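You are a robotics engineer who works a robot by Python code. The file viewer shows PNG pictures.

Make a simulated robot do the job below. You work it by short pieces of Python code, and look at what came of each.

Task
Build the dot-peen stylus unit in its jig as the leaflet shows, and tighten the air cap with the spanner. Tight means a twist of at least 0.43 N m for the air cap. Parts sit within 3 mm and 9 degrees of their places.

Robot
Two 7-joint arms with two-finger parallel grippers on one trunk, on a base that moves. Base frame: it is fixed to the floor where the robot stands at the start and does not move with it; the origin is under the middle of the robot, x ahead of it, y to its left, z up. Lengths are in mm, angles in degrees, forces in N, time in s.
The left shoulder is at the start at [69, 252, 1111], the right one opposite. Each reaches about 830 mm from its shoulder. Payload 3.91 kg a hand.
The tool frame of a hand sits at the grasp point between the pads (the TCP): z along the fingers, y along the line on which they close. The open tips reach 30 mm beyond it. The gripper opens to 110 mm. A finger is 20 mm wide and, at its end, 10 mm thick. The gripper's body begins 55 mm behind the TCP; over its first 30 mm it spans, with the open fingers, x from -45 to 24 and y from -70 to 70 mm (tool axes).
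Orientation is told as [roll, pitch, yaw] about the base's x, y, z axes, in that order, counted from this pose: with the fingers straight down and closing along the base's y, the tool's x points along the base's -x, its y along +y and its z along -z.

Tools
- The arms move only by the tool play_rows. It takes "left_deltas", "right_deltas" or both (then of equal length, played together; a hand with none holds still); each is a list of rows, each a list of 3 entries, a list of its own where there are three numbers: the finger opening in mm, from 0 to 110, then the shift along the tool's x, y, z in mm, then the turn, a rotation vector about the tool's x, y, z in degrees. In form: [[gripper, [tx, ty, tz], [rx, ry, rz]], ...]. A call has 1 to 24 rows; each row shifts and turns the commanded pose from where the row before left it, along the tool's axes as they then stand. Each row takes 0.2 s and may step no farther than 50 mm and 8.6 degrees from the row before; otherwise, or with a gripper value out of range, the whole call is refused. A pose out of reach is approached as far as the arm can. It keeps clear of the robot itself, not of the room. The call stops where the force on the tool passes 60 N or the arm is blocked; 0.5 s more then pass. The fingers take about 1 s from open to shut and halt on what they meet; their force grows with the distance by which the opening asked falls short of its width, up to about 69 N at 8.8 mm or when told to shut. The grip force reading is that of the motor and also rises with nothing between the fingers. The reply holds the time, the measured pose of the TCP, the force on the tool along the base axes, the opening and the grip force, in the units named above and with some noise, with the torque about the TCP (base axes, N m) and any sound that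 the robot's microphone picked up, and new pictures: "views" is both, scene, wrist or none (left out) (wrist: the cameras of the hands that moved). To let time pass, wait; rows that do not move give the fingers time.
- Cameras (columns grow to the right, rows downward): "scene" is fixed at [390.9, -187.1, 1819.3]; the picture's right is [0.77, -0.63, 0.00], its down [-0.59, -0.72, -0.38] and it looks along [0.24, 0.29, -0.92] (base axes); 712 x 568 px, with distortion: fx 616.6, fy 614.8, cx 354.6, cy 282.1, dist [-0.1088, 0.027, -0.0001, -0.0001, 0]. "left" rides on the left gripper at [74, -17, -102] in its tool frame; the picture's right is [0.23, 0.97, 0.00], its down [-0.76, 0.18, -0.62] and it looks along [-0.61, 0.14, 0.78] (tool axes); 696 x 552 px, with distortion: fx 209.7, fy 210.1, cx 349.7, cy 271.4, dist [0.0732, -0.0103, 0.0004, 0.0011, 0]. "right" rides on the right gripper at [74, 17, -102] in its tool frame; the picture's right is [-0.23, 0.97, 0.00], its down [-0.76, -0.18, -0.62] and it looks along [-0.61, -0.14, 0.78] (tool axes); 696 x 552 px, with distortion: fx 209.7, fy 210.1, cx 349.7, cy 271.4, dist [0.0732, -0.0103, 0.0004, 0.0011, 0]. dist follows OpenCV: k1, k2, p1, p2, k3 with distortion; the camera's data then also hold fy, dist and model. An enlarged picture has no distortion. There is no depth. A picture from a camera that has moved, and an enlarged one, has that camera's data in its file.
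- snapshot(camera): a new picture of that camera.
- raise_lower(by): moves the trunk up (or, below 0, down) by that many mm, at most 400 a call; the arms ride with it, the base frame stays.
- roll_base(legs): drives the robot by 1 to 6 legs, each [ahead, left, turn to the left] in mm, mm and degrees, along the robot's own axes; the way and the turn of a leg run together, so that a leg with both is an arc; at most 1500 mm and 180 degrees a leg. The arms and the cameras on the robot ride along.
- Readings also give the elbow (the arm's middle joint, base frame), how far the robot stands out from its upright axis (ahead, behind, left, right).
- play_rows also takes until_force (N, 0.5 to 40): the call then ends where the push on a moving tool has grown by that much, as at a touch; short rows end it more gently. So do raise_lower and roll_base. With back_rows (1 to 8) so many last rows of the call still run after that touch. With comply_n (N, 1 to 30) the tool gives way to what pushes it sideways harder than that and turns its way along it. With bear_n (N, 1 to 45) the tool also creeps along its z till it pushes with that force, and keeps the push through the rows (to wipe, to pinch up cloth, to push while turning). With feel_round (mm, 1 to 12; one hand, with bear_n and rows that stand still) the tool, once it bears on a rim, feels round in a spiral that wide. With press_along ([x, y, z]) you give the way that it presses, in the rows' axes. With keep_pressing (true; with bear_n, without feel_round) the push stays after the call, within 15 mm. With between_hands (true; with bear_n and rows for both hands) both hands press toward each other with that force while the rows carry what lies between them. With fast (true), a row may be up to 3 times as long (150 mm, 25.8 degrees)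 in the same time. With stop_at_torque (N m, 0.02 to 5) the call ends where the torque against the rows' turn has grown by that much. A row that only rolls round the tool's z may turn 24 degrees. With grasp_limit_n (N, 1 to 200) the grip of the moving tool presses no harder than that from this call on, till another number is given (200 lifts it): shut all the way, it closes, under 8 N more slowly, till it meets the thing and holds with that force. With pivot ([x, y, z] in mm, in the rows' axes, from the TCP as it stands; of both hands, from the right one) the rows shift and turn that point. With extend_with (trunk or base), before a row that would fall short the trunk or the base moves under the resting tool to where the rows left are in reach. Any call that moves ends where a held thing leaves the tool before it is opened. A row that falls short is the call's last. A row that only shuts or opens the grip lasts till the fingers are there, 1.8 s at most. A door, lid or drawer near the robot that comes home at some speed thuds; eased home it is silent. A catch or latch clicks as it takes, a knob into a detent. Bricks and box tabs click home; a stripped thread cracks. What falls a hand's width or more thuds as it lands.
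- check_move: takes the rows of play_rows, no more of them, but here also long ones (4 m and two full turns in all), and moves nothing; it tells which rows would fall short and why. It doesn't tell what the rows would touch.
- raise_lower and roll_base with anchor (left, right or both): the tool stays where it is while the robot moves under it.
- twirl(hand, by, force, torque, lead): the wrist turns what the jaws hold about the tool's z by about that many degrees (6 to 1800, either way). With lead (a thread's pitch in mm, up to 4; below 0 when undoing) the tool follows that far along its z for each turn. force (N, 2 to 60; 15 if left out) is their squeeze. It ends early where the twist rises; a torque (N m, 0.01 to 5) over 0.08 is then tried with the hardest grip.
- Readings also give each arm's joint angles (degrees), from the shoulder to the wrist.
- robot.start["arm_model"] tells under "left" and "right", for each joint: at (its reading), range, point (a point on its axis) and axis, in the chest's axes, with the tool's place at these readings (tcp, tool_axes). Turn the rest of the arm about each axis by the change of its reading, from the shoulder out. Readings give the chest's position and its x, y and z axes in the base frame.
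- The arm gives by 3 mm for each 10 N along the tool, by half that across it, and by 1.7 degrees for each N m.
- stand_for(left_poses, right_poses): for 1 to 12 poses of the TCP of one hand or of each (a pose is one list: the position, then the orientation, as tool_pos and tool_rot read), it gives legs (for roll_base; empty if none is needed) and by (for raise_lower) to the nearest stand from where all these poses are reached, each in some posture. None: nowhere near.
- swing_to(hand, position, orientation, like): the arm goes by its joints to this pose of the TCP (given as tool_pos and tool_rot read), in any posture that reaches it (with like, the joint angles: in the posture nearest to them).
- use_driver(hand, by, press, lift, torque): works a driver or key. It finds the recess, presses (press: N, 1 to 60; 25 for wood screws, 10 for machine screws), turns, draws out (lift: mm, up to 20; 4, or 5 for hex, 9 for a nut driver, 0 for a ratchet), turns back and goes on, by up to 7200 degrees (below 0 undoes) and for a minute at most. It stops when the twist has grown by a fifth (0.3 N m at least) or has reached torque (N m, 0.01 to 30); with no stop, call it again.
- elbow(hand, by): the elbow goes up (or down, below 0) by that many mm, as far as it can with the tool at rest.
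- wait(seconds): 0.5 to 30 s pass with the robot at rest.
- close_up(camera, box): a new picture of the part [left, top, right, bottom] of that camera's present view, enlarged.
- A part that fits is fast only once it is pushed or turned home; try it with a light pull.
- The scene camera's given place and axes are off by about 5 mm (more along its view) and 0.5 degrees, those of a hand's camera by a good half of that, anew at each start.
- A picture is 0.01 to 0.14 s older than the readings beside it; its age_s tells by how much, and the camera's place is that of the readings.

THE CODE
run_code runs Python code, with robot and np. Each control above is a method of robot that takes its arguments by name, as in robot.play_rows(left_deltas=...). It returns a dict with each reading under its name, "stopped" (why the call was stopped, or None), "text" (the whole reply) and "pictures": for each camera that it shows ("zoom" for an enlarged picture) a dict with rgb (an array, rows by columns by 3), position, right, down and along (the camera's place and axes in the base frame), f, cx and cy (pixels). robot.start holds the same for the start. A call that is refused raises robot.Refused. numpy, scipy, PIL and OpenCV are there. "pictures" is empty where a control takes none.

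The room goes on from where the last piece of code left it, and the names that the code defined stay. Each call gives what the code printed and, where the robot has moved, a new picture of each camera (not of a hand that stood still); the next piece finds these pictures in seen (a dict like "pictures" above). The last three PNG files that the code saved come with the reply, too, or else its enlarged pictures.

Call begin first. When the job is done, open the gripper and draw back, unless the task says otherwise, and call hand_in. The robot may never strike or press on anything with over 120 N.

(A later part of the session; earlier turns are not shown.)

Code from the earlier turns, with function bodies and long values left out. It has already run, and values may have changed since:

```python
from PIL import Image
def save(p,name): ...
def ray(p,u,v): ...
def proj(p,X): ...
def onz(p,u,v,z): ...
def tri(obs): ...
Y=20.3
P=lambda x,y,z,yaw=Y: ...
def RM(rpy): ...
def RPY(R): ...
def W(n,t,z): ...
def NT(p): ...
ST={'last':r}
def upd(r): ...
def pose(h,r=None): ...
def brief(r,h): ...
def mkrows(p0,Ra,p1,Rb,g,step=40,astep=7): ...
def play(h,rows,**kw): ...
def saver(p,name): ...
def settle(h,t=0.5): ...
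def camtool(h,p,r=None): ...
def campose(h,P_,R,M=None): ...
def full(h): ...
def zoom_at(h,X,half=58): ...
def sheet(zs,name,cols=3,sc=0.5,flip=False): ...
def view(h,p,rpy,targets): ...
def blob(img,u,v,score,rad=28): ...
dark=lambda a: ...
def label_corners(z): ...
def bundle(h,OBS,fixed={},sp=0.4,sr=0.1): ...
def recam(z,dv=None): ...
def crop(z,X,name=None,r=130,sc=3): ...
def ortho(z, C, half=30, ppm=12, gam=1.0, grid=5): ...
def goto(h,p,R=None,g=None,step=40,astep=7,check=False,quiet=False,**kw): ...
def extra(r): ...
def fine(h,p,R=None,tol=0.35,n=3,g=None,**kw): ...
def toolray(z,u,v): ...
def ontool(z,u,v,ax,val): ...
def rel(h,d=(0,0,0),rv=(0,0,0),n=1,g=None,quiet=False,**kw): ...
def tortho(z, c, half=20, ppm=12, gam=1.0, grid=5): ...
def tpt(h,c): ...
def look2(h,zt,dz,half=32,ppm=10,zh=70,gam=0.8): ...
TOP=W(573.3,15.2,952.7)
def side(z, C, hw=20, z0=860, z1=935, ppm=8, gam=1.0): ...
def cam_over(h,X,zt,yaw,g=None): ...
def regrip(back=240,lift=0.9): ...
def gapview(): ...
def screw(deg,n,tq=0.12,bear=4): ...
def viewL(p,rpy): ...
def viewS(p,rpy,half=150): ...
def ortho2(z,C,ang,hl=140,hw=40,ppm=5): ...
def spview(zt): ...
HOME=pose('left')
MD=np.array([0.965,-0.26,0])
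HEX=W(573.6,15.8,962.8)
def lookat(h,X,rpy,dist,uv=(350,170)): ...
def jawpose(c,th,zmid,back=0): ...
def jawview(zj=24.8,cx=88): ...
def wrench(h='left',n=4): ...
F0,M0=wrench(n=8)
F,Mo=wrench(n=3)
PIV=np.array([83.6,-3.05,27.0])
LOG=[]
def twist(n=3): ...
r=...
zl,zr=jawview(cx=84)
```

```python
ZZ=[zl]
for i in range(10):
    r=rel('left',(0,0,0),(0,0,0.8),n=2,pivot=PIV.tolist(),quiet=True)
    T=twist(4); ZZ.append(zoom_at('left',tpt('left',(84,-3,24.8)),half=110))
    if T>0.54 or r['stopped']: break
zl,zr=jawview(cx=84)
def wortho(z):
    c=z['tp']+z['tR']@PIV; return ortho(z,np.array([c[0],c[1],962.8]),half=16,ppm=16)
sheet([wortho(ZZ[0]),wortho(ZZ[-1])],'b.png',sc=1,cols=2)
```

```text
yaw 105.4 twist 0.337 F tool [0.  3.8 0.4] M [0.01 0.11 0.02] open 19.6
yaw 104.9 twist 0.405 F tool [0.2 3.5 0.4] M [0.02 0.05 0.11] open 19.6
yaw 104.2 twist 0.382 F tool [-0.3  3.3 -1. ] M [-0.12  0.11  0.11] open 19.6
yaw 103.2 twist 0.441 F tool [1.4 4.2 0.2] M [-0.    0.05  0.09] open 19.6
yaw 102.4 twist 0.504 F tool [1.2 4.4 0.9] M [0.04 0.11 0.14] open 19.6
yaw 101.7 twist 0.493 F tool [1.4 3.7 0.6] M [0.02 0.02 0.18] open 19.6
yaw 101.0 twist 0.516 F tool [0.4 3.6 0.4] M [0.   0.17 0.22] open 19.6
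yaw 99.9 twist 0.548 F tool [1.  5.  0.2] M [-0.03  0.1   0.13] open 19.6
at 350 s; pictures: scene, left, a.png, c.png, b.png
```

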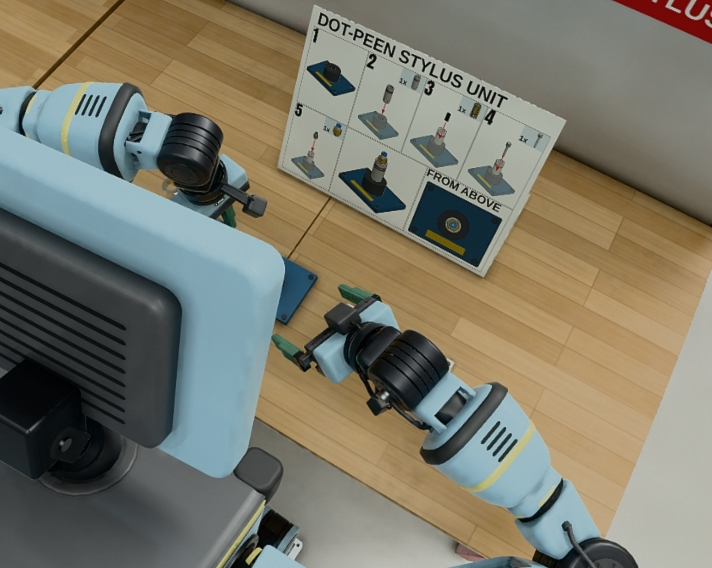

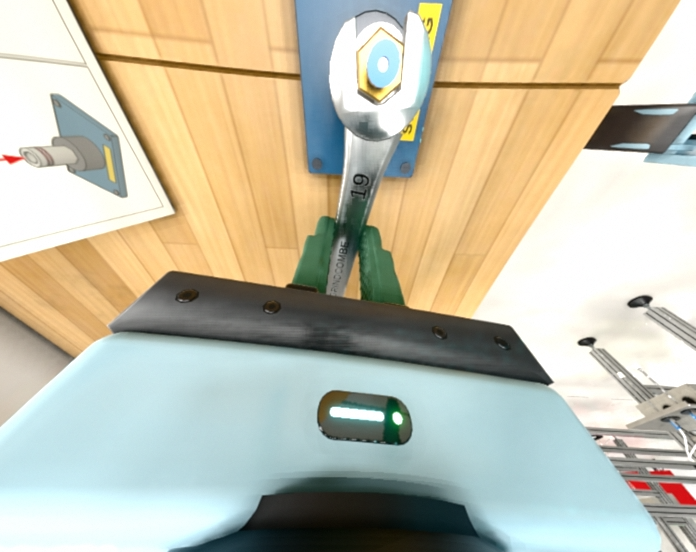

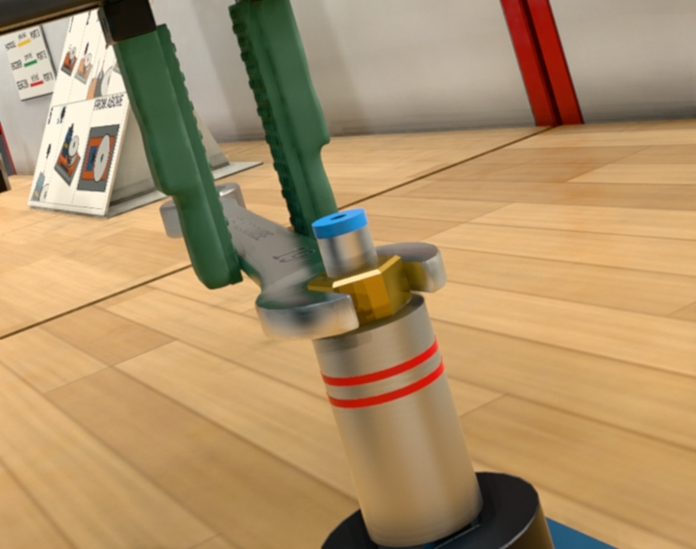

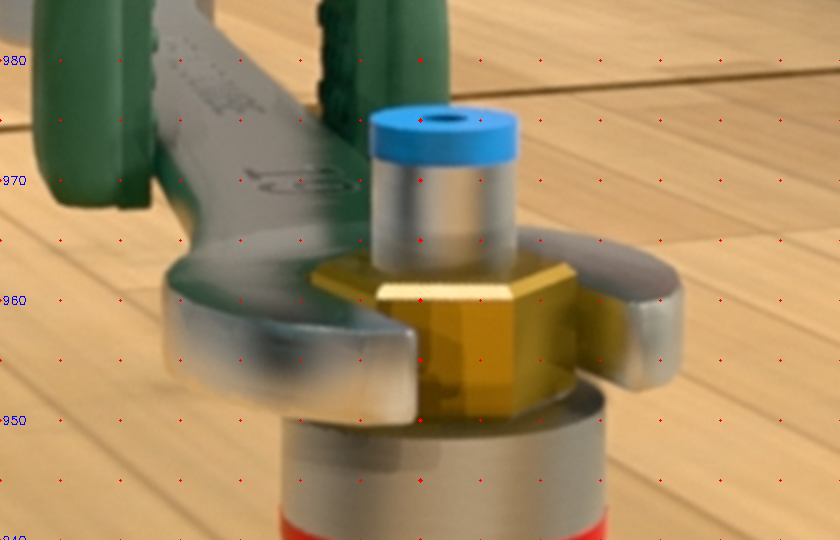

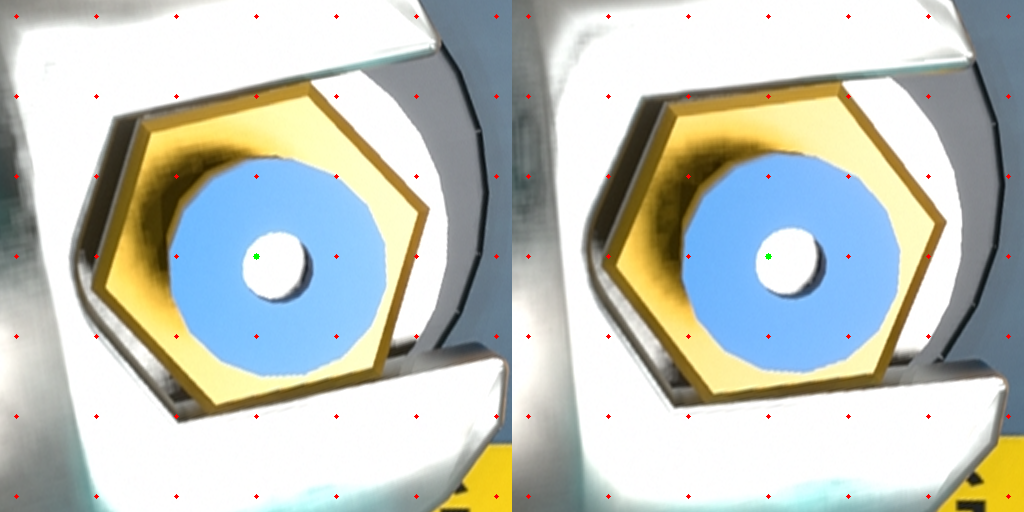

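```python
for i in range(2):
    r=rel('left',(0,0,0),(0,0,0.8),n=2,pivot=PIV.tolist(),quiet=True)
    T=twist(6)
    if T>0.6 or r['stopped']: break
zl,zr=jawview(cx=84)
sheet([wortho(ZZ[0]),wortho(zl)],'b.png',sc=1,cols=2)
```

```text
yaw 99.2 twist 0.587 F tool [-0.4  4.9 -0.2] M [-0.06  0.16  0.18] open 19.6
yaw 98.4 twist 0.623 F tool [-0.2  5.8  0.1] M [-0.01  0.19  0.14] open 19.6
at 358 s; pictures: scene, a.png, c.png, b.png
```

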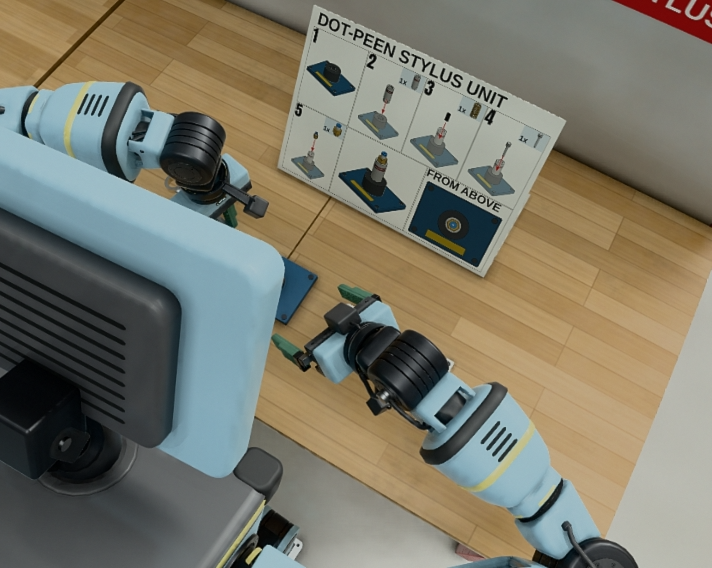

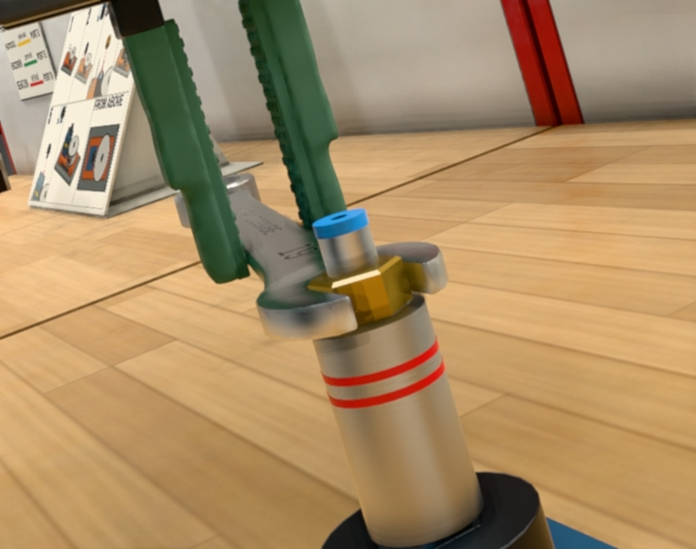

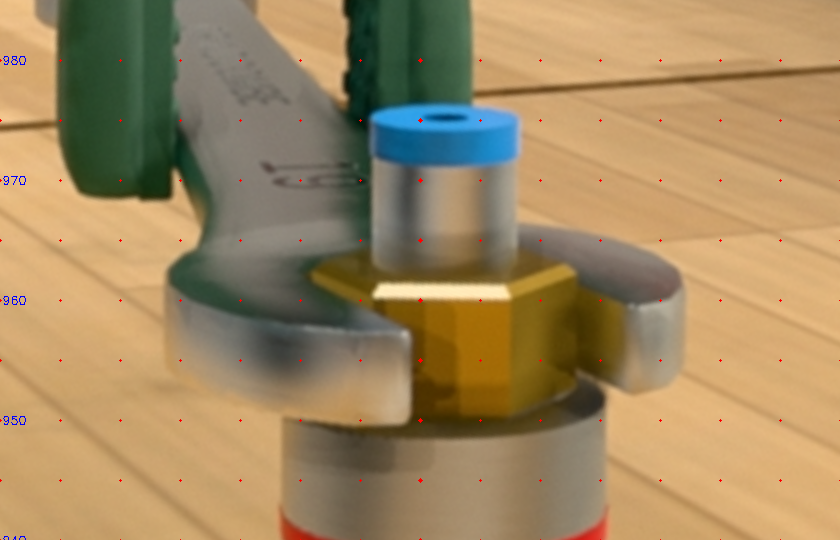

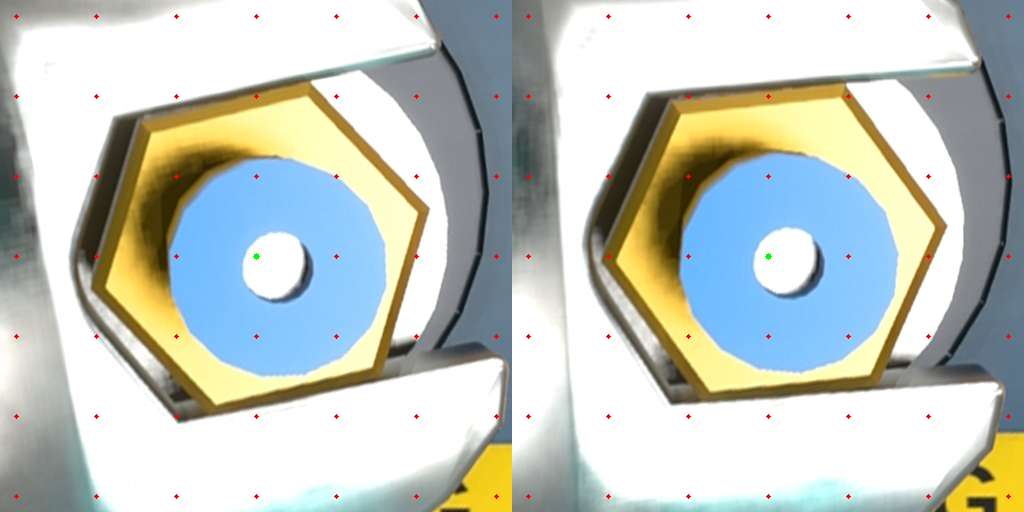

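```python
r=rel('left',(0,0,0),(0,0,1.1),n=3,pivot=PIV.tolist(),quiet=True); T=twist(6)
z_end=zoom_at('left',tpt('left',(84,-3,24.8)),half=110)
r=rel('left',(0,0,0),(0,0,-2.0),n=3,pivot=PIV.tolist(),quiet=True); T=twist(3)
r=rel('left',(0,0,0),(0,0,-1.2),n=3,pivot=PIV.tolist(),quiet=True); T=twist(3)
zl,zr=jawview(cx=84)
sheet([wortho(z_end),wortho(zl)],'b.png',sc=1,cols=2)
```

```text
yaw 97.3 twist 0.636 F tool [0.1 5.2 1.4] M [0.11 0.13 0.2 ] open 19.6
yaw 98.6 twist 0.038 F tool [1.1 2.4 0.6] M [-0.    0.13 -0.17] open 19.6
yaw 99.8 twist 0.001 F tool [ 0.1  1.7 -0.9] M [-0.08  0.05 -0.14] open 19.6
at 366 s; pictures: scene, a.png, c.png, b.png
```

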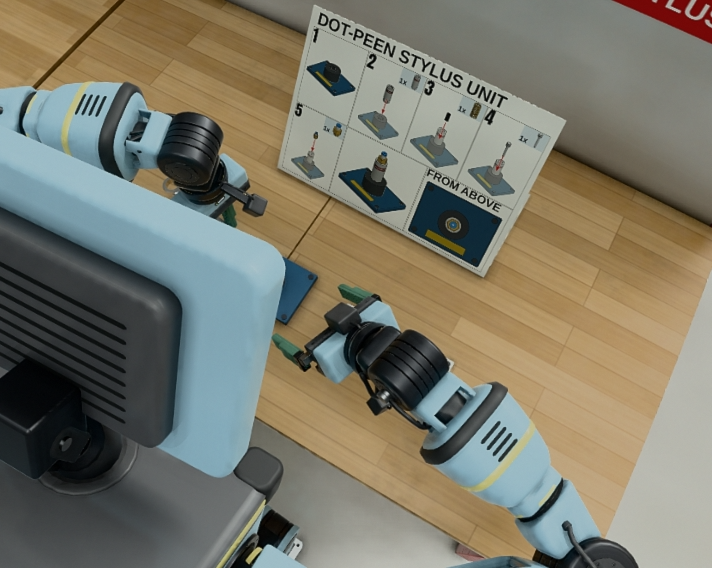

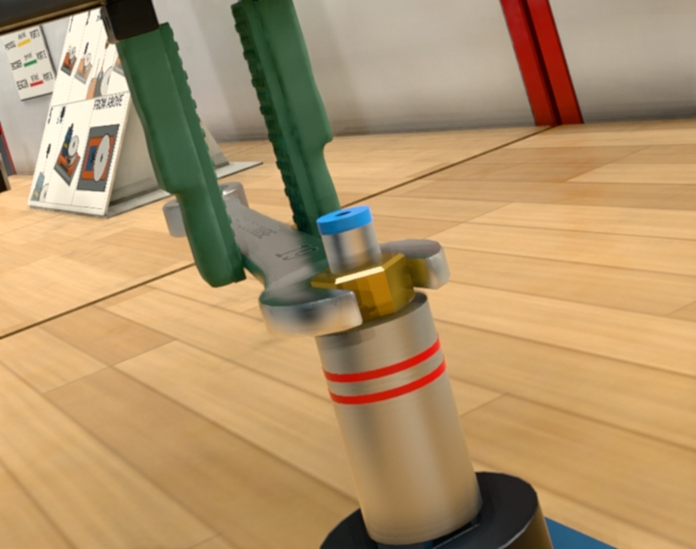

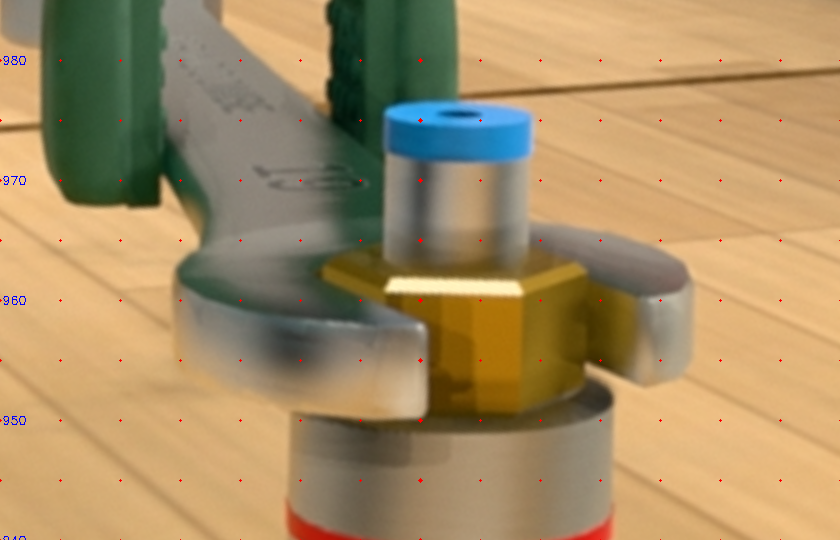

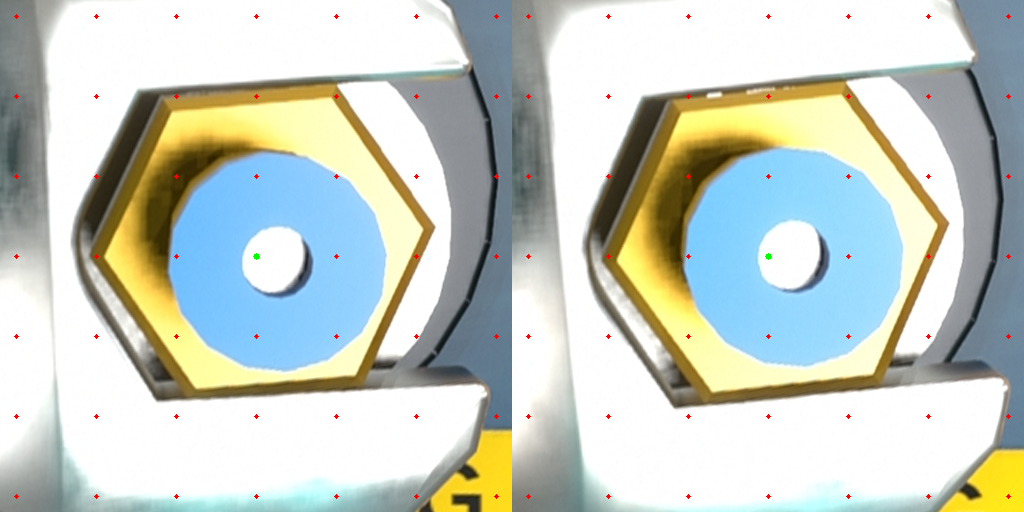

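```python
rel('left',(0.2,0.9,0),quiet=True); T=twist(2)
r=rel('left',-MD*32,n=16,until_force=5); r=settle('left',0.7); brief(r,'left')
zl,zr=jawview(cx=84)
```

```text
yaw 100.1 twist -0.008 F tool [0.2 0.3 0. ] M [-0.    0.02 -0.04] open 19.6
left t 371.5 pos [504.0, 323.2, 986.1] rot [-0.1, 0.3, 100.1] F [0.3, -0.9, -1.5] M [-0.06, 0.02, -0.01] open 19.6 gf 68.8 stop None
left t 372.2 pos [504.1, 323.1, 986.2] rot [-0.1, 0.3, 100.1] F [-0.3, -0.6, -2.4] M [-0.07, 0.02, 0.01] open 19.6 gf 68.5 stop None
at 372 s; pictures: scene, left, b.png, a.png, c.png
```

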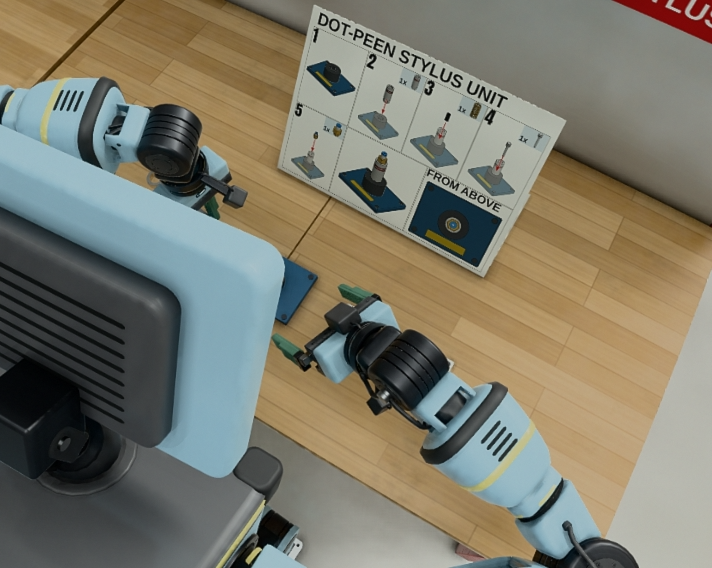

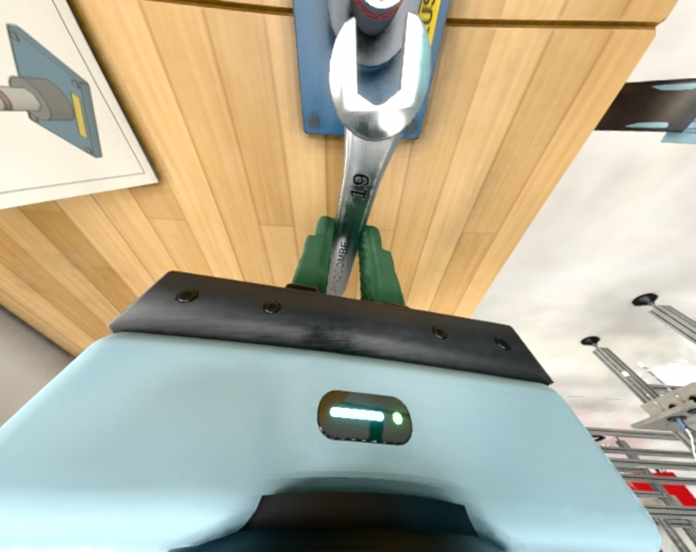

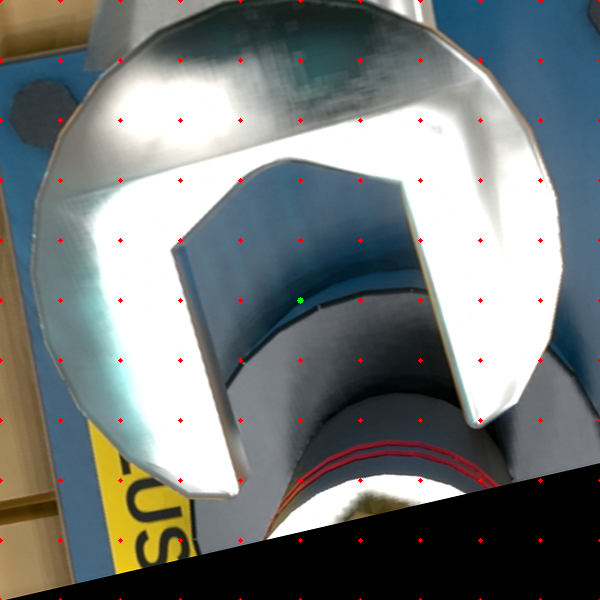

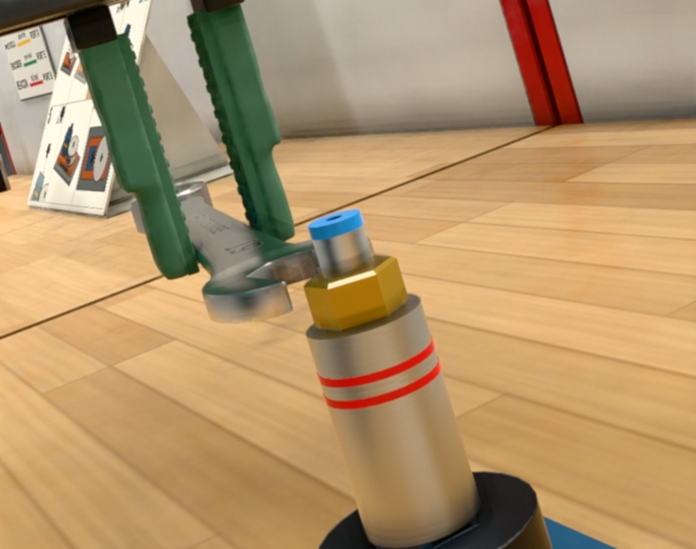

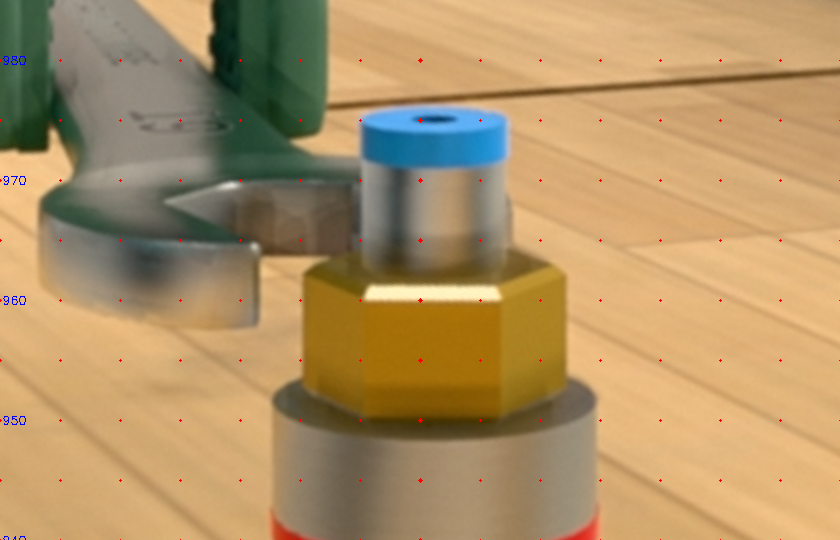

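```python
rel('left',-MD*15+np.array([0,0,-45]),n=4,quiet=True)
goto('left',W(600,240,1035),[0,0,75],step=25,astep=5)
goto('left',HOME[0]*[1,1,0]+[0,0,1000],HOME[1],step=25,astep=5)
goto('left',HOME[0]+[0,0,12],HOME[1],step=15); r=settle('left',0.7)
r=rel('left',(0,0,17),n=14,until_force=3); r=settle('left',0.7); brief(r,'left'); print(r['left_mean force'],HOME[0])
```

```text
left t 375.0 pos [481.8, 433.2, 1035.1] rot [0.1, -0.1, 75.4] F [0.4, -0.1, -0.6] M [-0.01, -0.02, 0.0] open 19.6 gf 69.1 stop None
left t 377.1 pos [560.2, 563.8, 1000.7] rot [-0.4, 0.0, 36.9] F [-0.5, 0.5, -1.6] M [0.02, -0.01, 0.01] open 19.6 gf 68.8 stop None
left t 378.9 pos [558.5, 559.9, 902.9] rot [-0.4, -0.1, 37.5] F [0.2, 0.3, -1.7] M [-0.01, 0.01, 0.05] open 19.6 gf 68.7 stop None
STOPPED stopped in row 13 (left hand): the force on the tool changed by as much as was asked; the commanded pose now lies on the row's line, as far along as the tool got
left t 382.8 pos [559.6, 560.3, 890.3] rot [-0.4, -0.2, 37.5] F [-0.3, -0.7, 0.5] M [0.11, -0.11, 0.0] open 19.6 gf 69.3 stop stopped in row 13 (left hand): the force on the tool changed by as much as was asked; the commanded pose now lies on the row's line, as far along as the tool got
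  >> stopped in row 13 (left hand): the force on the tool changed by as much as was asked; the commanded pose now lies on the row's line, as far along as the tool got
left t 383.5 pos [559.1, 560.8, 890.3] rot [-0.4, -0.2, 37.5] F [0.6, -1.0, 0.4] M [-0.03, -0.02, -0.05] open 19.6 gf 69.3 stop None
[0.15, -0.11, 0.1] [559.3 563.1 890.9]
at 383 s; pictures: scene, left
```

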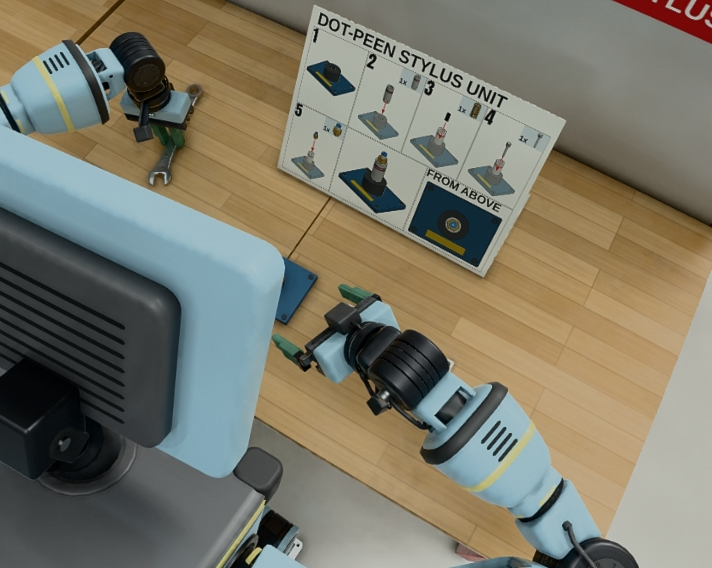

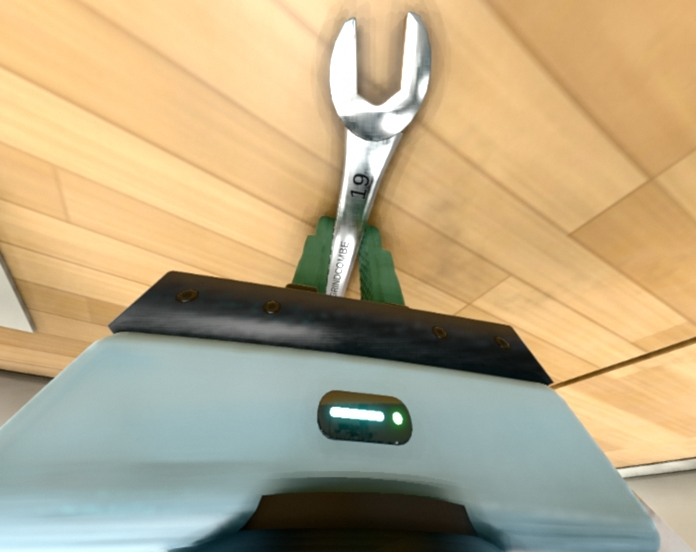

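```python
rel('left',g=50,quiet=True); settle('left',0.5)
rel('left',(0,0,-120),n=6,quiet=True)
goto('left',W(600,360,1110),[0,0,Y],g=110)
zr=zoom_at('right',W(573.6,15.8,935),half=75)
Image.fromarray(side(zr,HEX,hw=45,z0=865,z1=985,ppm=6)).save('a.png')
goto('right',W(560,-150,1080),[0,0,Y+10],step=25,astep=5)
cam_over('right',TOP,1050,Y+10); r=settle('right',1.0); brief(r,'right')
z=zoom_at('right',TOP,half=100)
sheet([ortho(z,W(573.6,15.8,962.8),half=30,ppm=10),ortho(z,W(573.6,15.8,902),half=75,ppm=4,grid=25)],'b.png',sc=1,cols=2)
```

```text
left t 387.4 pos [439.4, 545.9, 1108.4] rot [-0.3, 0.1, 20.3] F [-0.2, -0.6, -0.5] M [0.03, 0.03, -0.02] open 109.8 gf 0.0 stop None
right t 391.7 pos [576.2, 55.8, 1081.5] rot [0.4, -0.1, 30.4] F [1.0, 0.5, 0.0] M [0.03, 0.01, 0.0] open 110.0 gf 0.0 stop None
right t 393.8 pos [609.7, 238.3, 1047.5] rot [-0.4, 0.0, 30.3] F [-0.4, -0.6, 0.9] M [0.02, 0.0, 0.0] open 110.0 gf 0.1 stop None
right t 394.8 pos [609.5, 237.9, 1047.7] rot [-0.3, -0.1, 30.4] F [0.2, 0.0, 0.5] M [0.01, 0.01, 0.01] open 110.0 gf 0.1 stop None
at 395 s; pictures: scene, right, left, a.png, b.png
```

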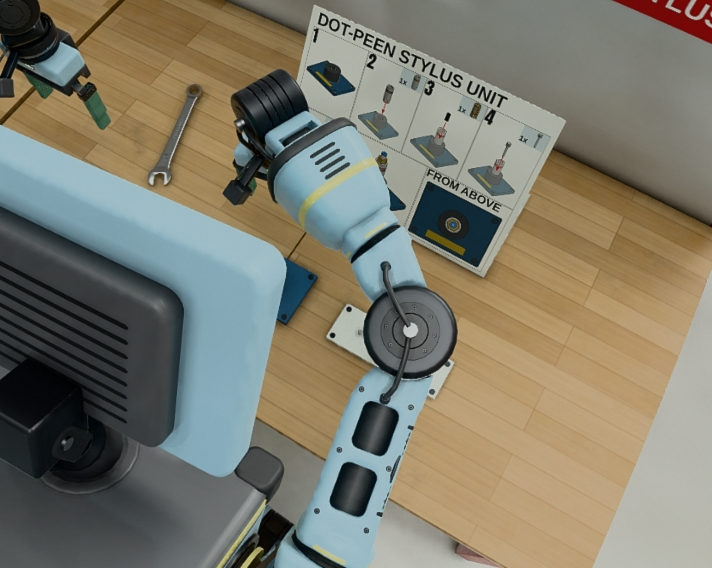

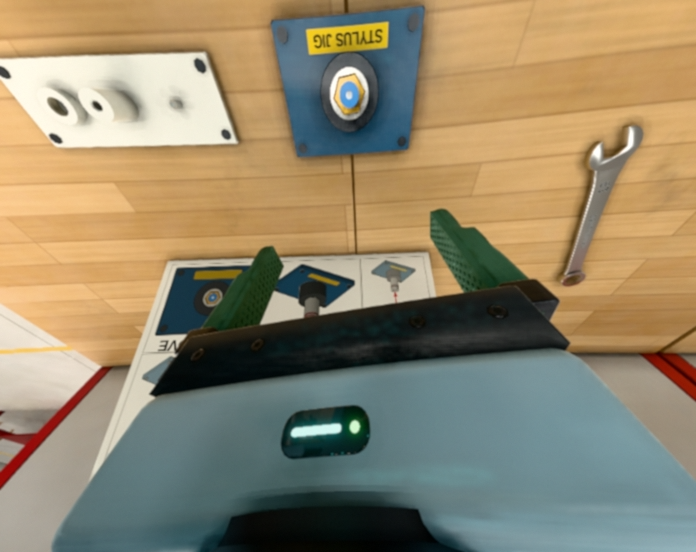

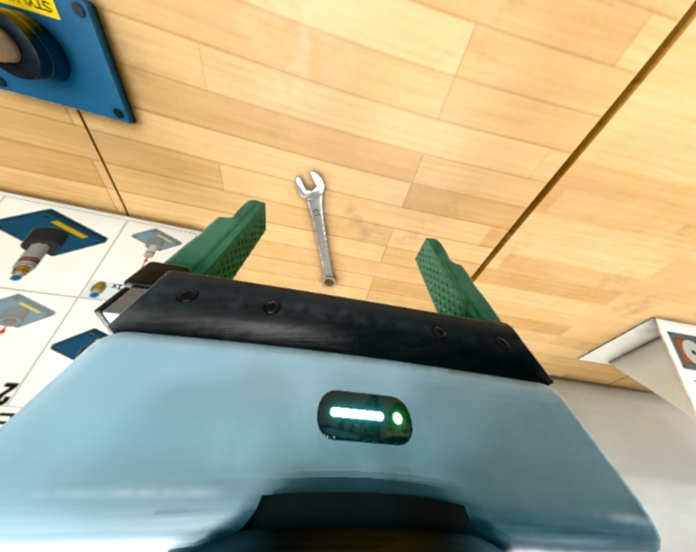

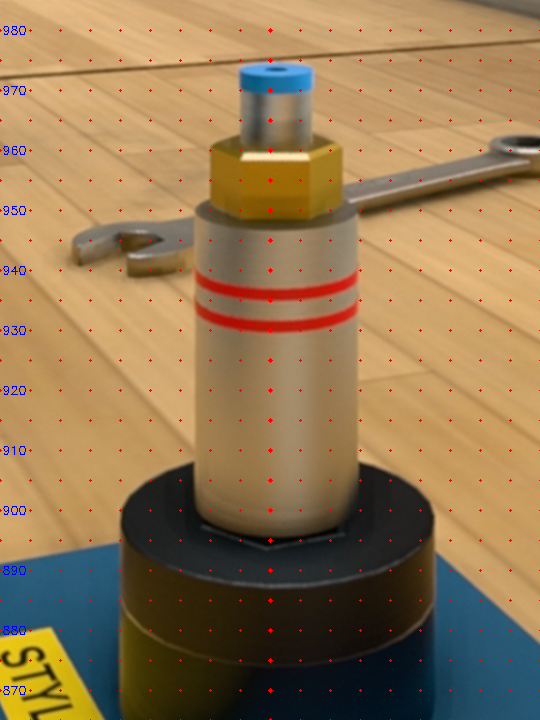

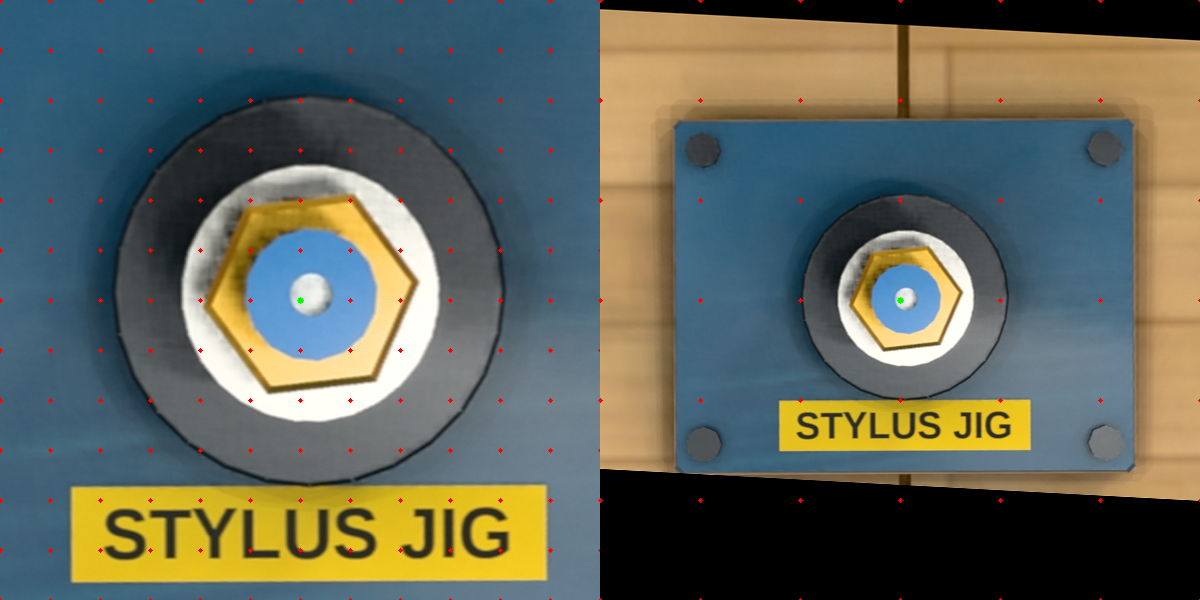

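```python
goto('right',W(560,-250,1130),[0,0,Y],g=110,step=30)
goto('left',W(560,360,1130),[0,0,Y],g=110,step=30)
r=settle('right',1.0); extra(r)
save(zoom_at('right',W(573.6,15.8,925),half=110),'a.png')
```

```text
right t 397.2 pos [611.7, -42.0, 1130.5] rot [0.1, -0.1, 20.5] F [0.8, -0.6, 0.1] M [-0.02, -0.03, 0.05] open 110.0 gf 0.0 stop None
left t 397.9 pos [398.3, 531.1, 1131.6] rot [0.0, -0.3, 20.4] F [-0.4, 0.1, -0.1] M [-0.02, 0.02, 0.02] open 109.8 gf 0.0 stop None
at 399 s; pictures: scene, right, left, a.png
```

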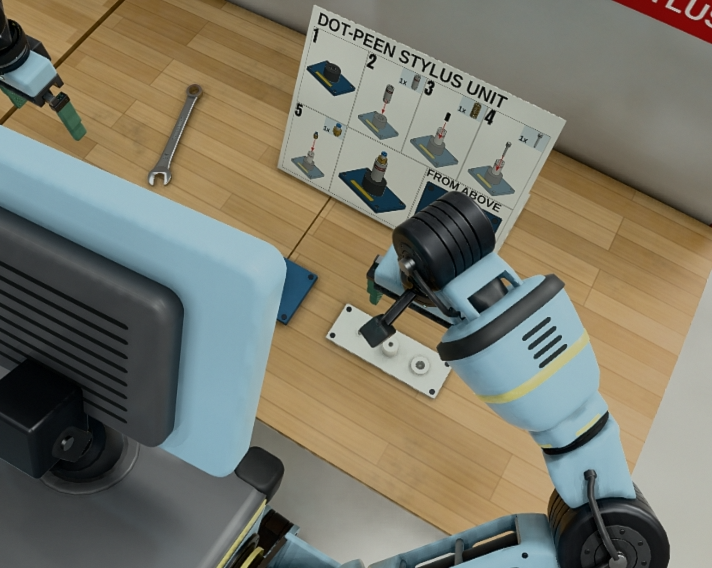

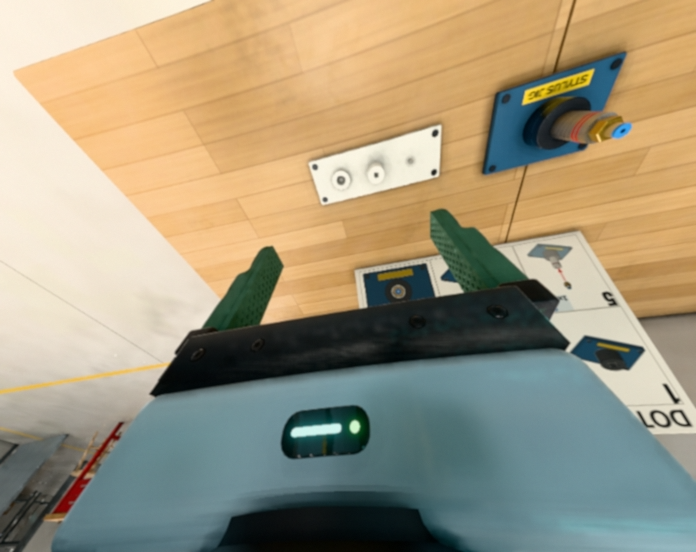

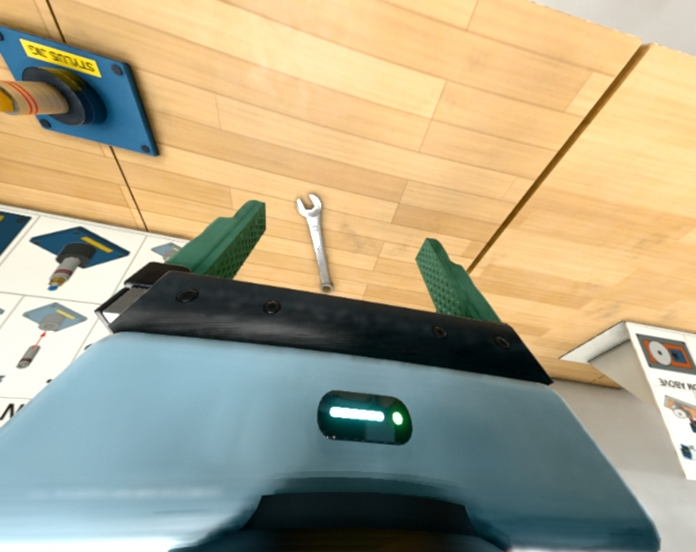

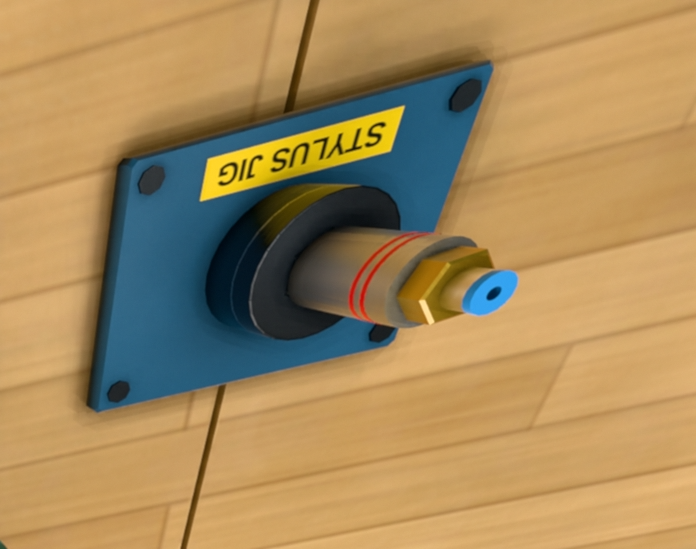

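Request:
hand_in()

```text
Handed in.
```

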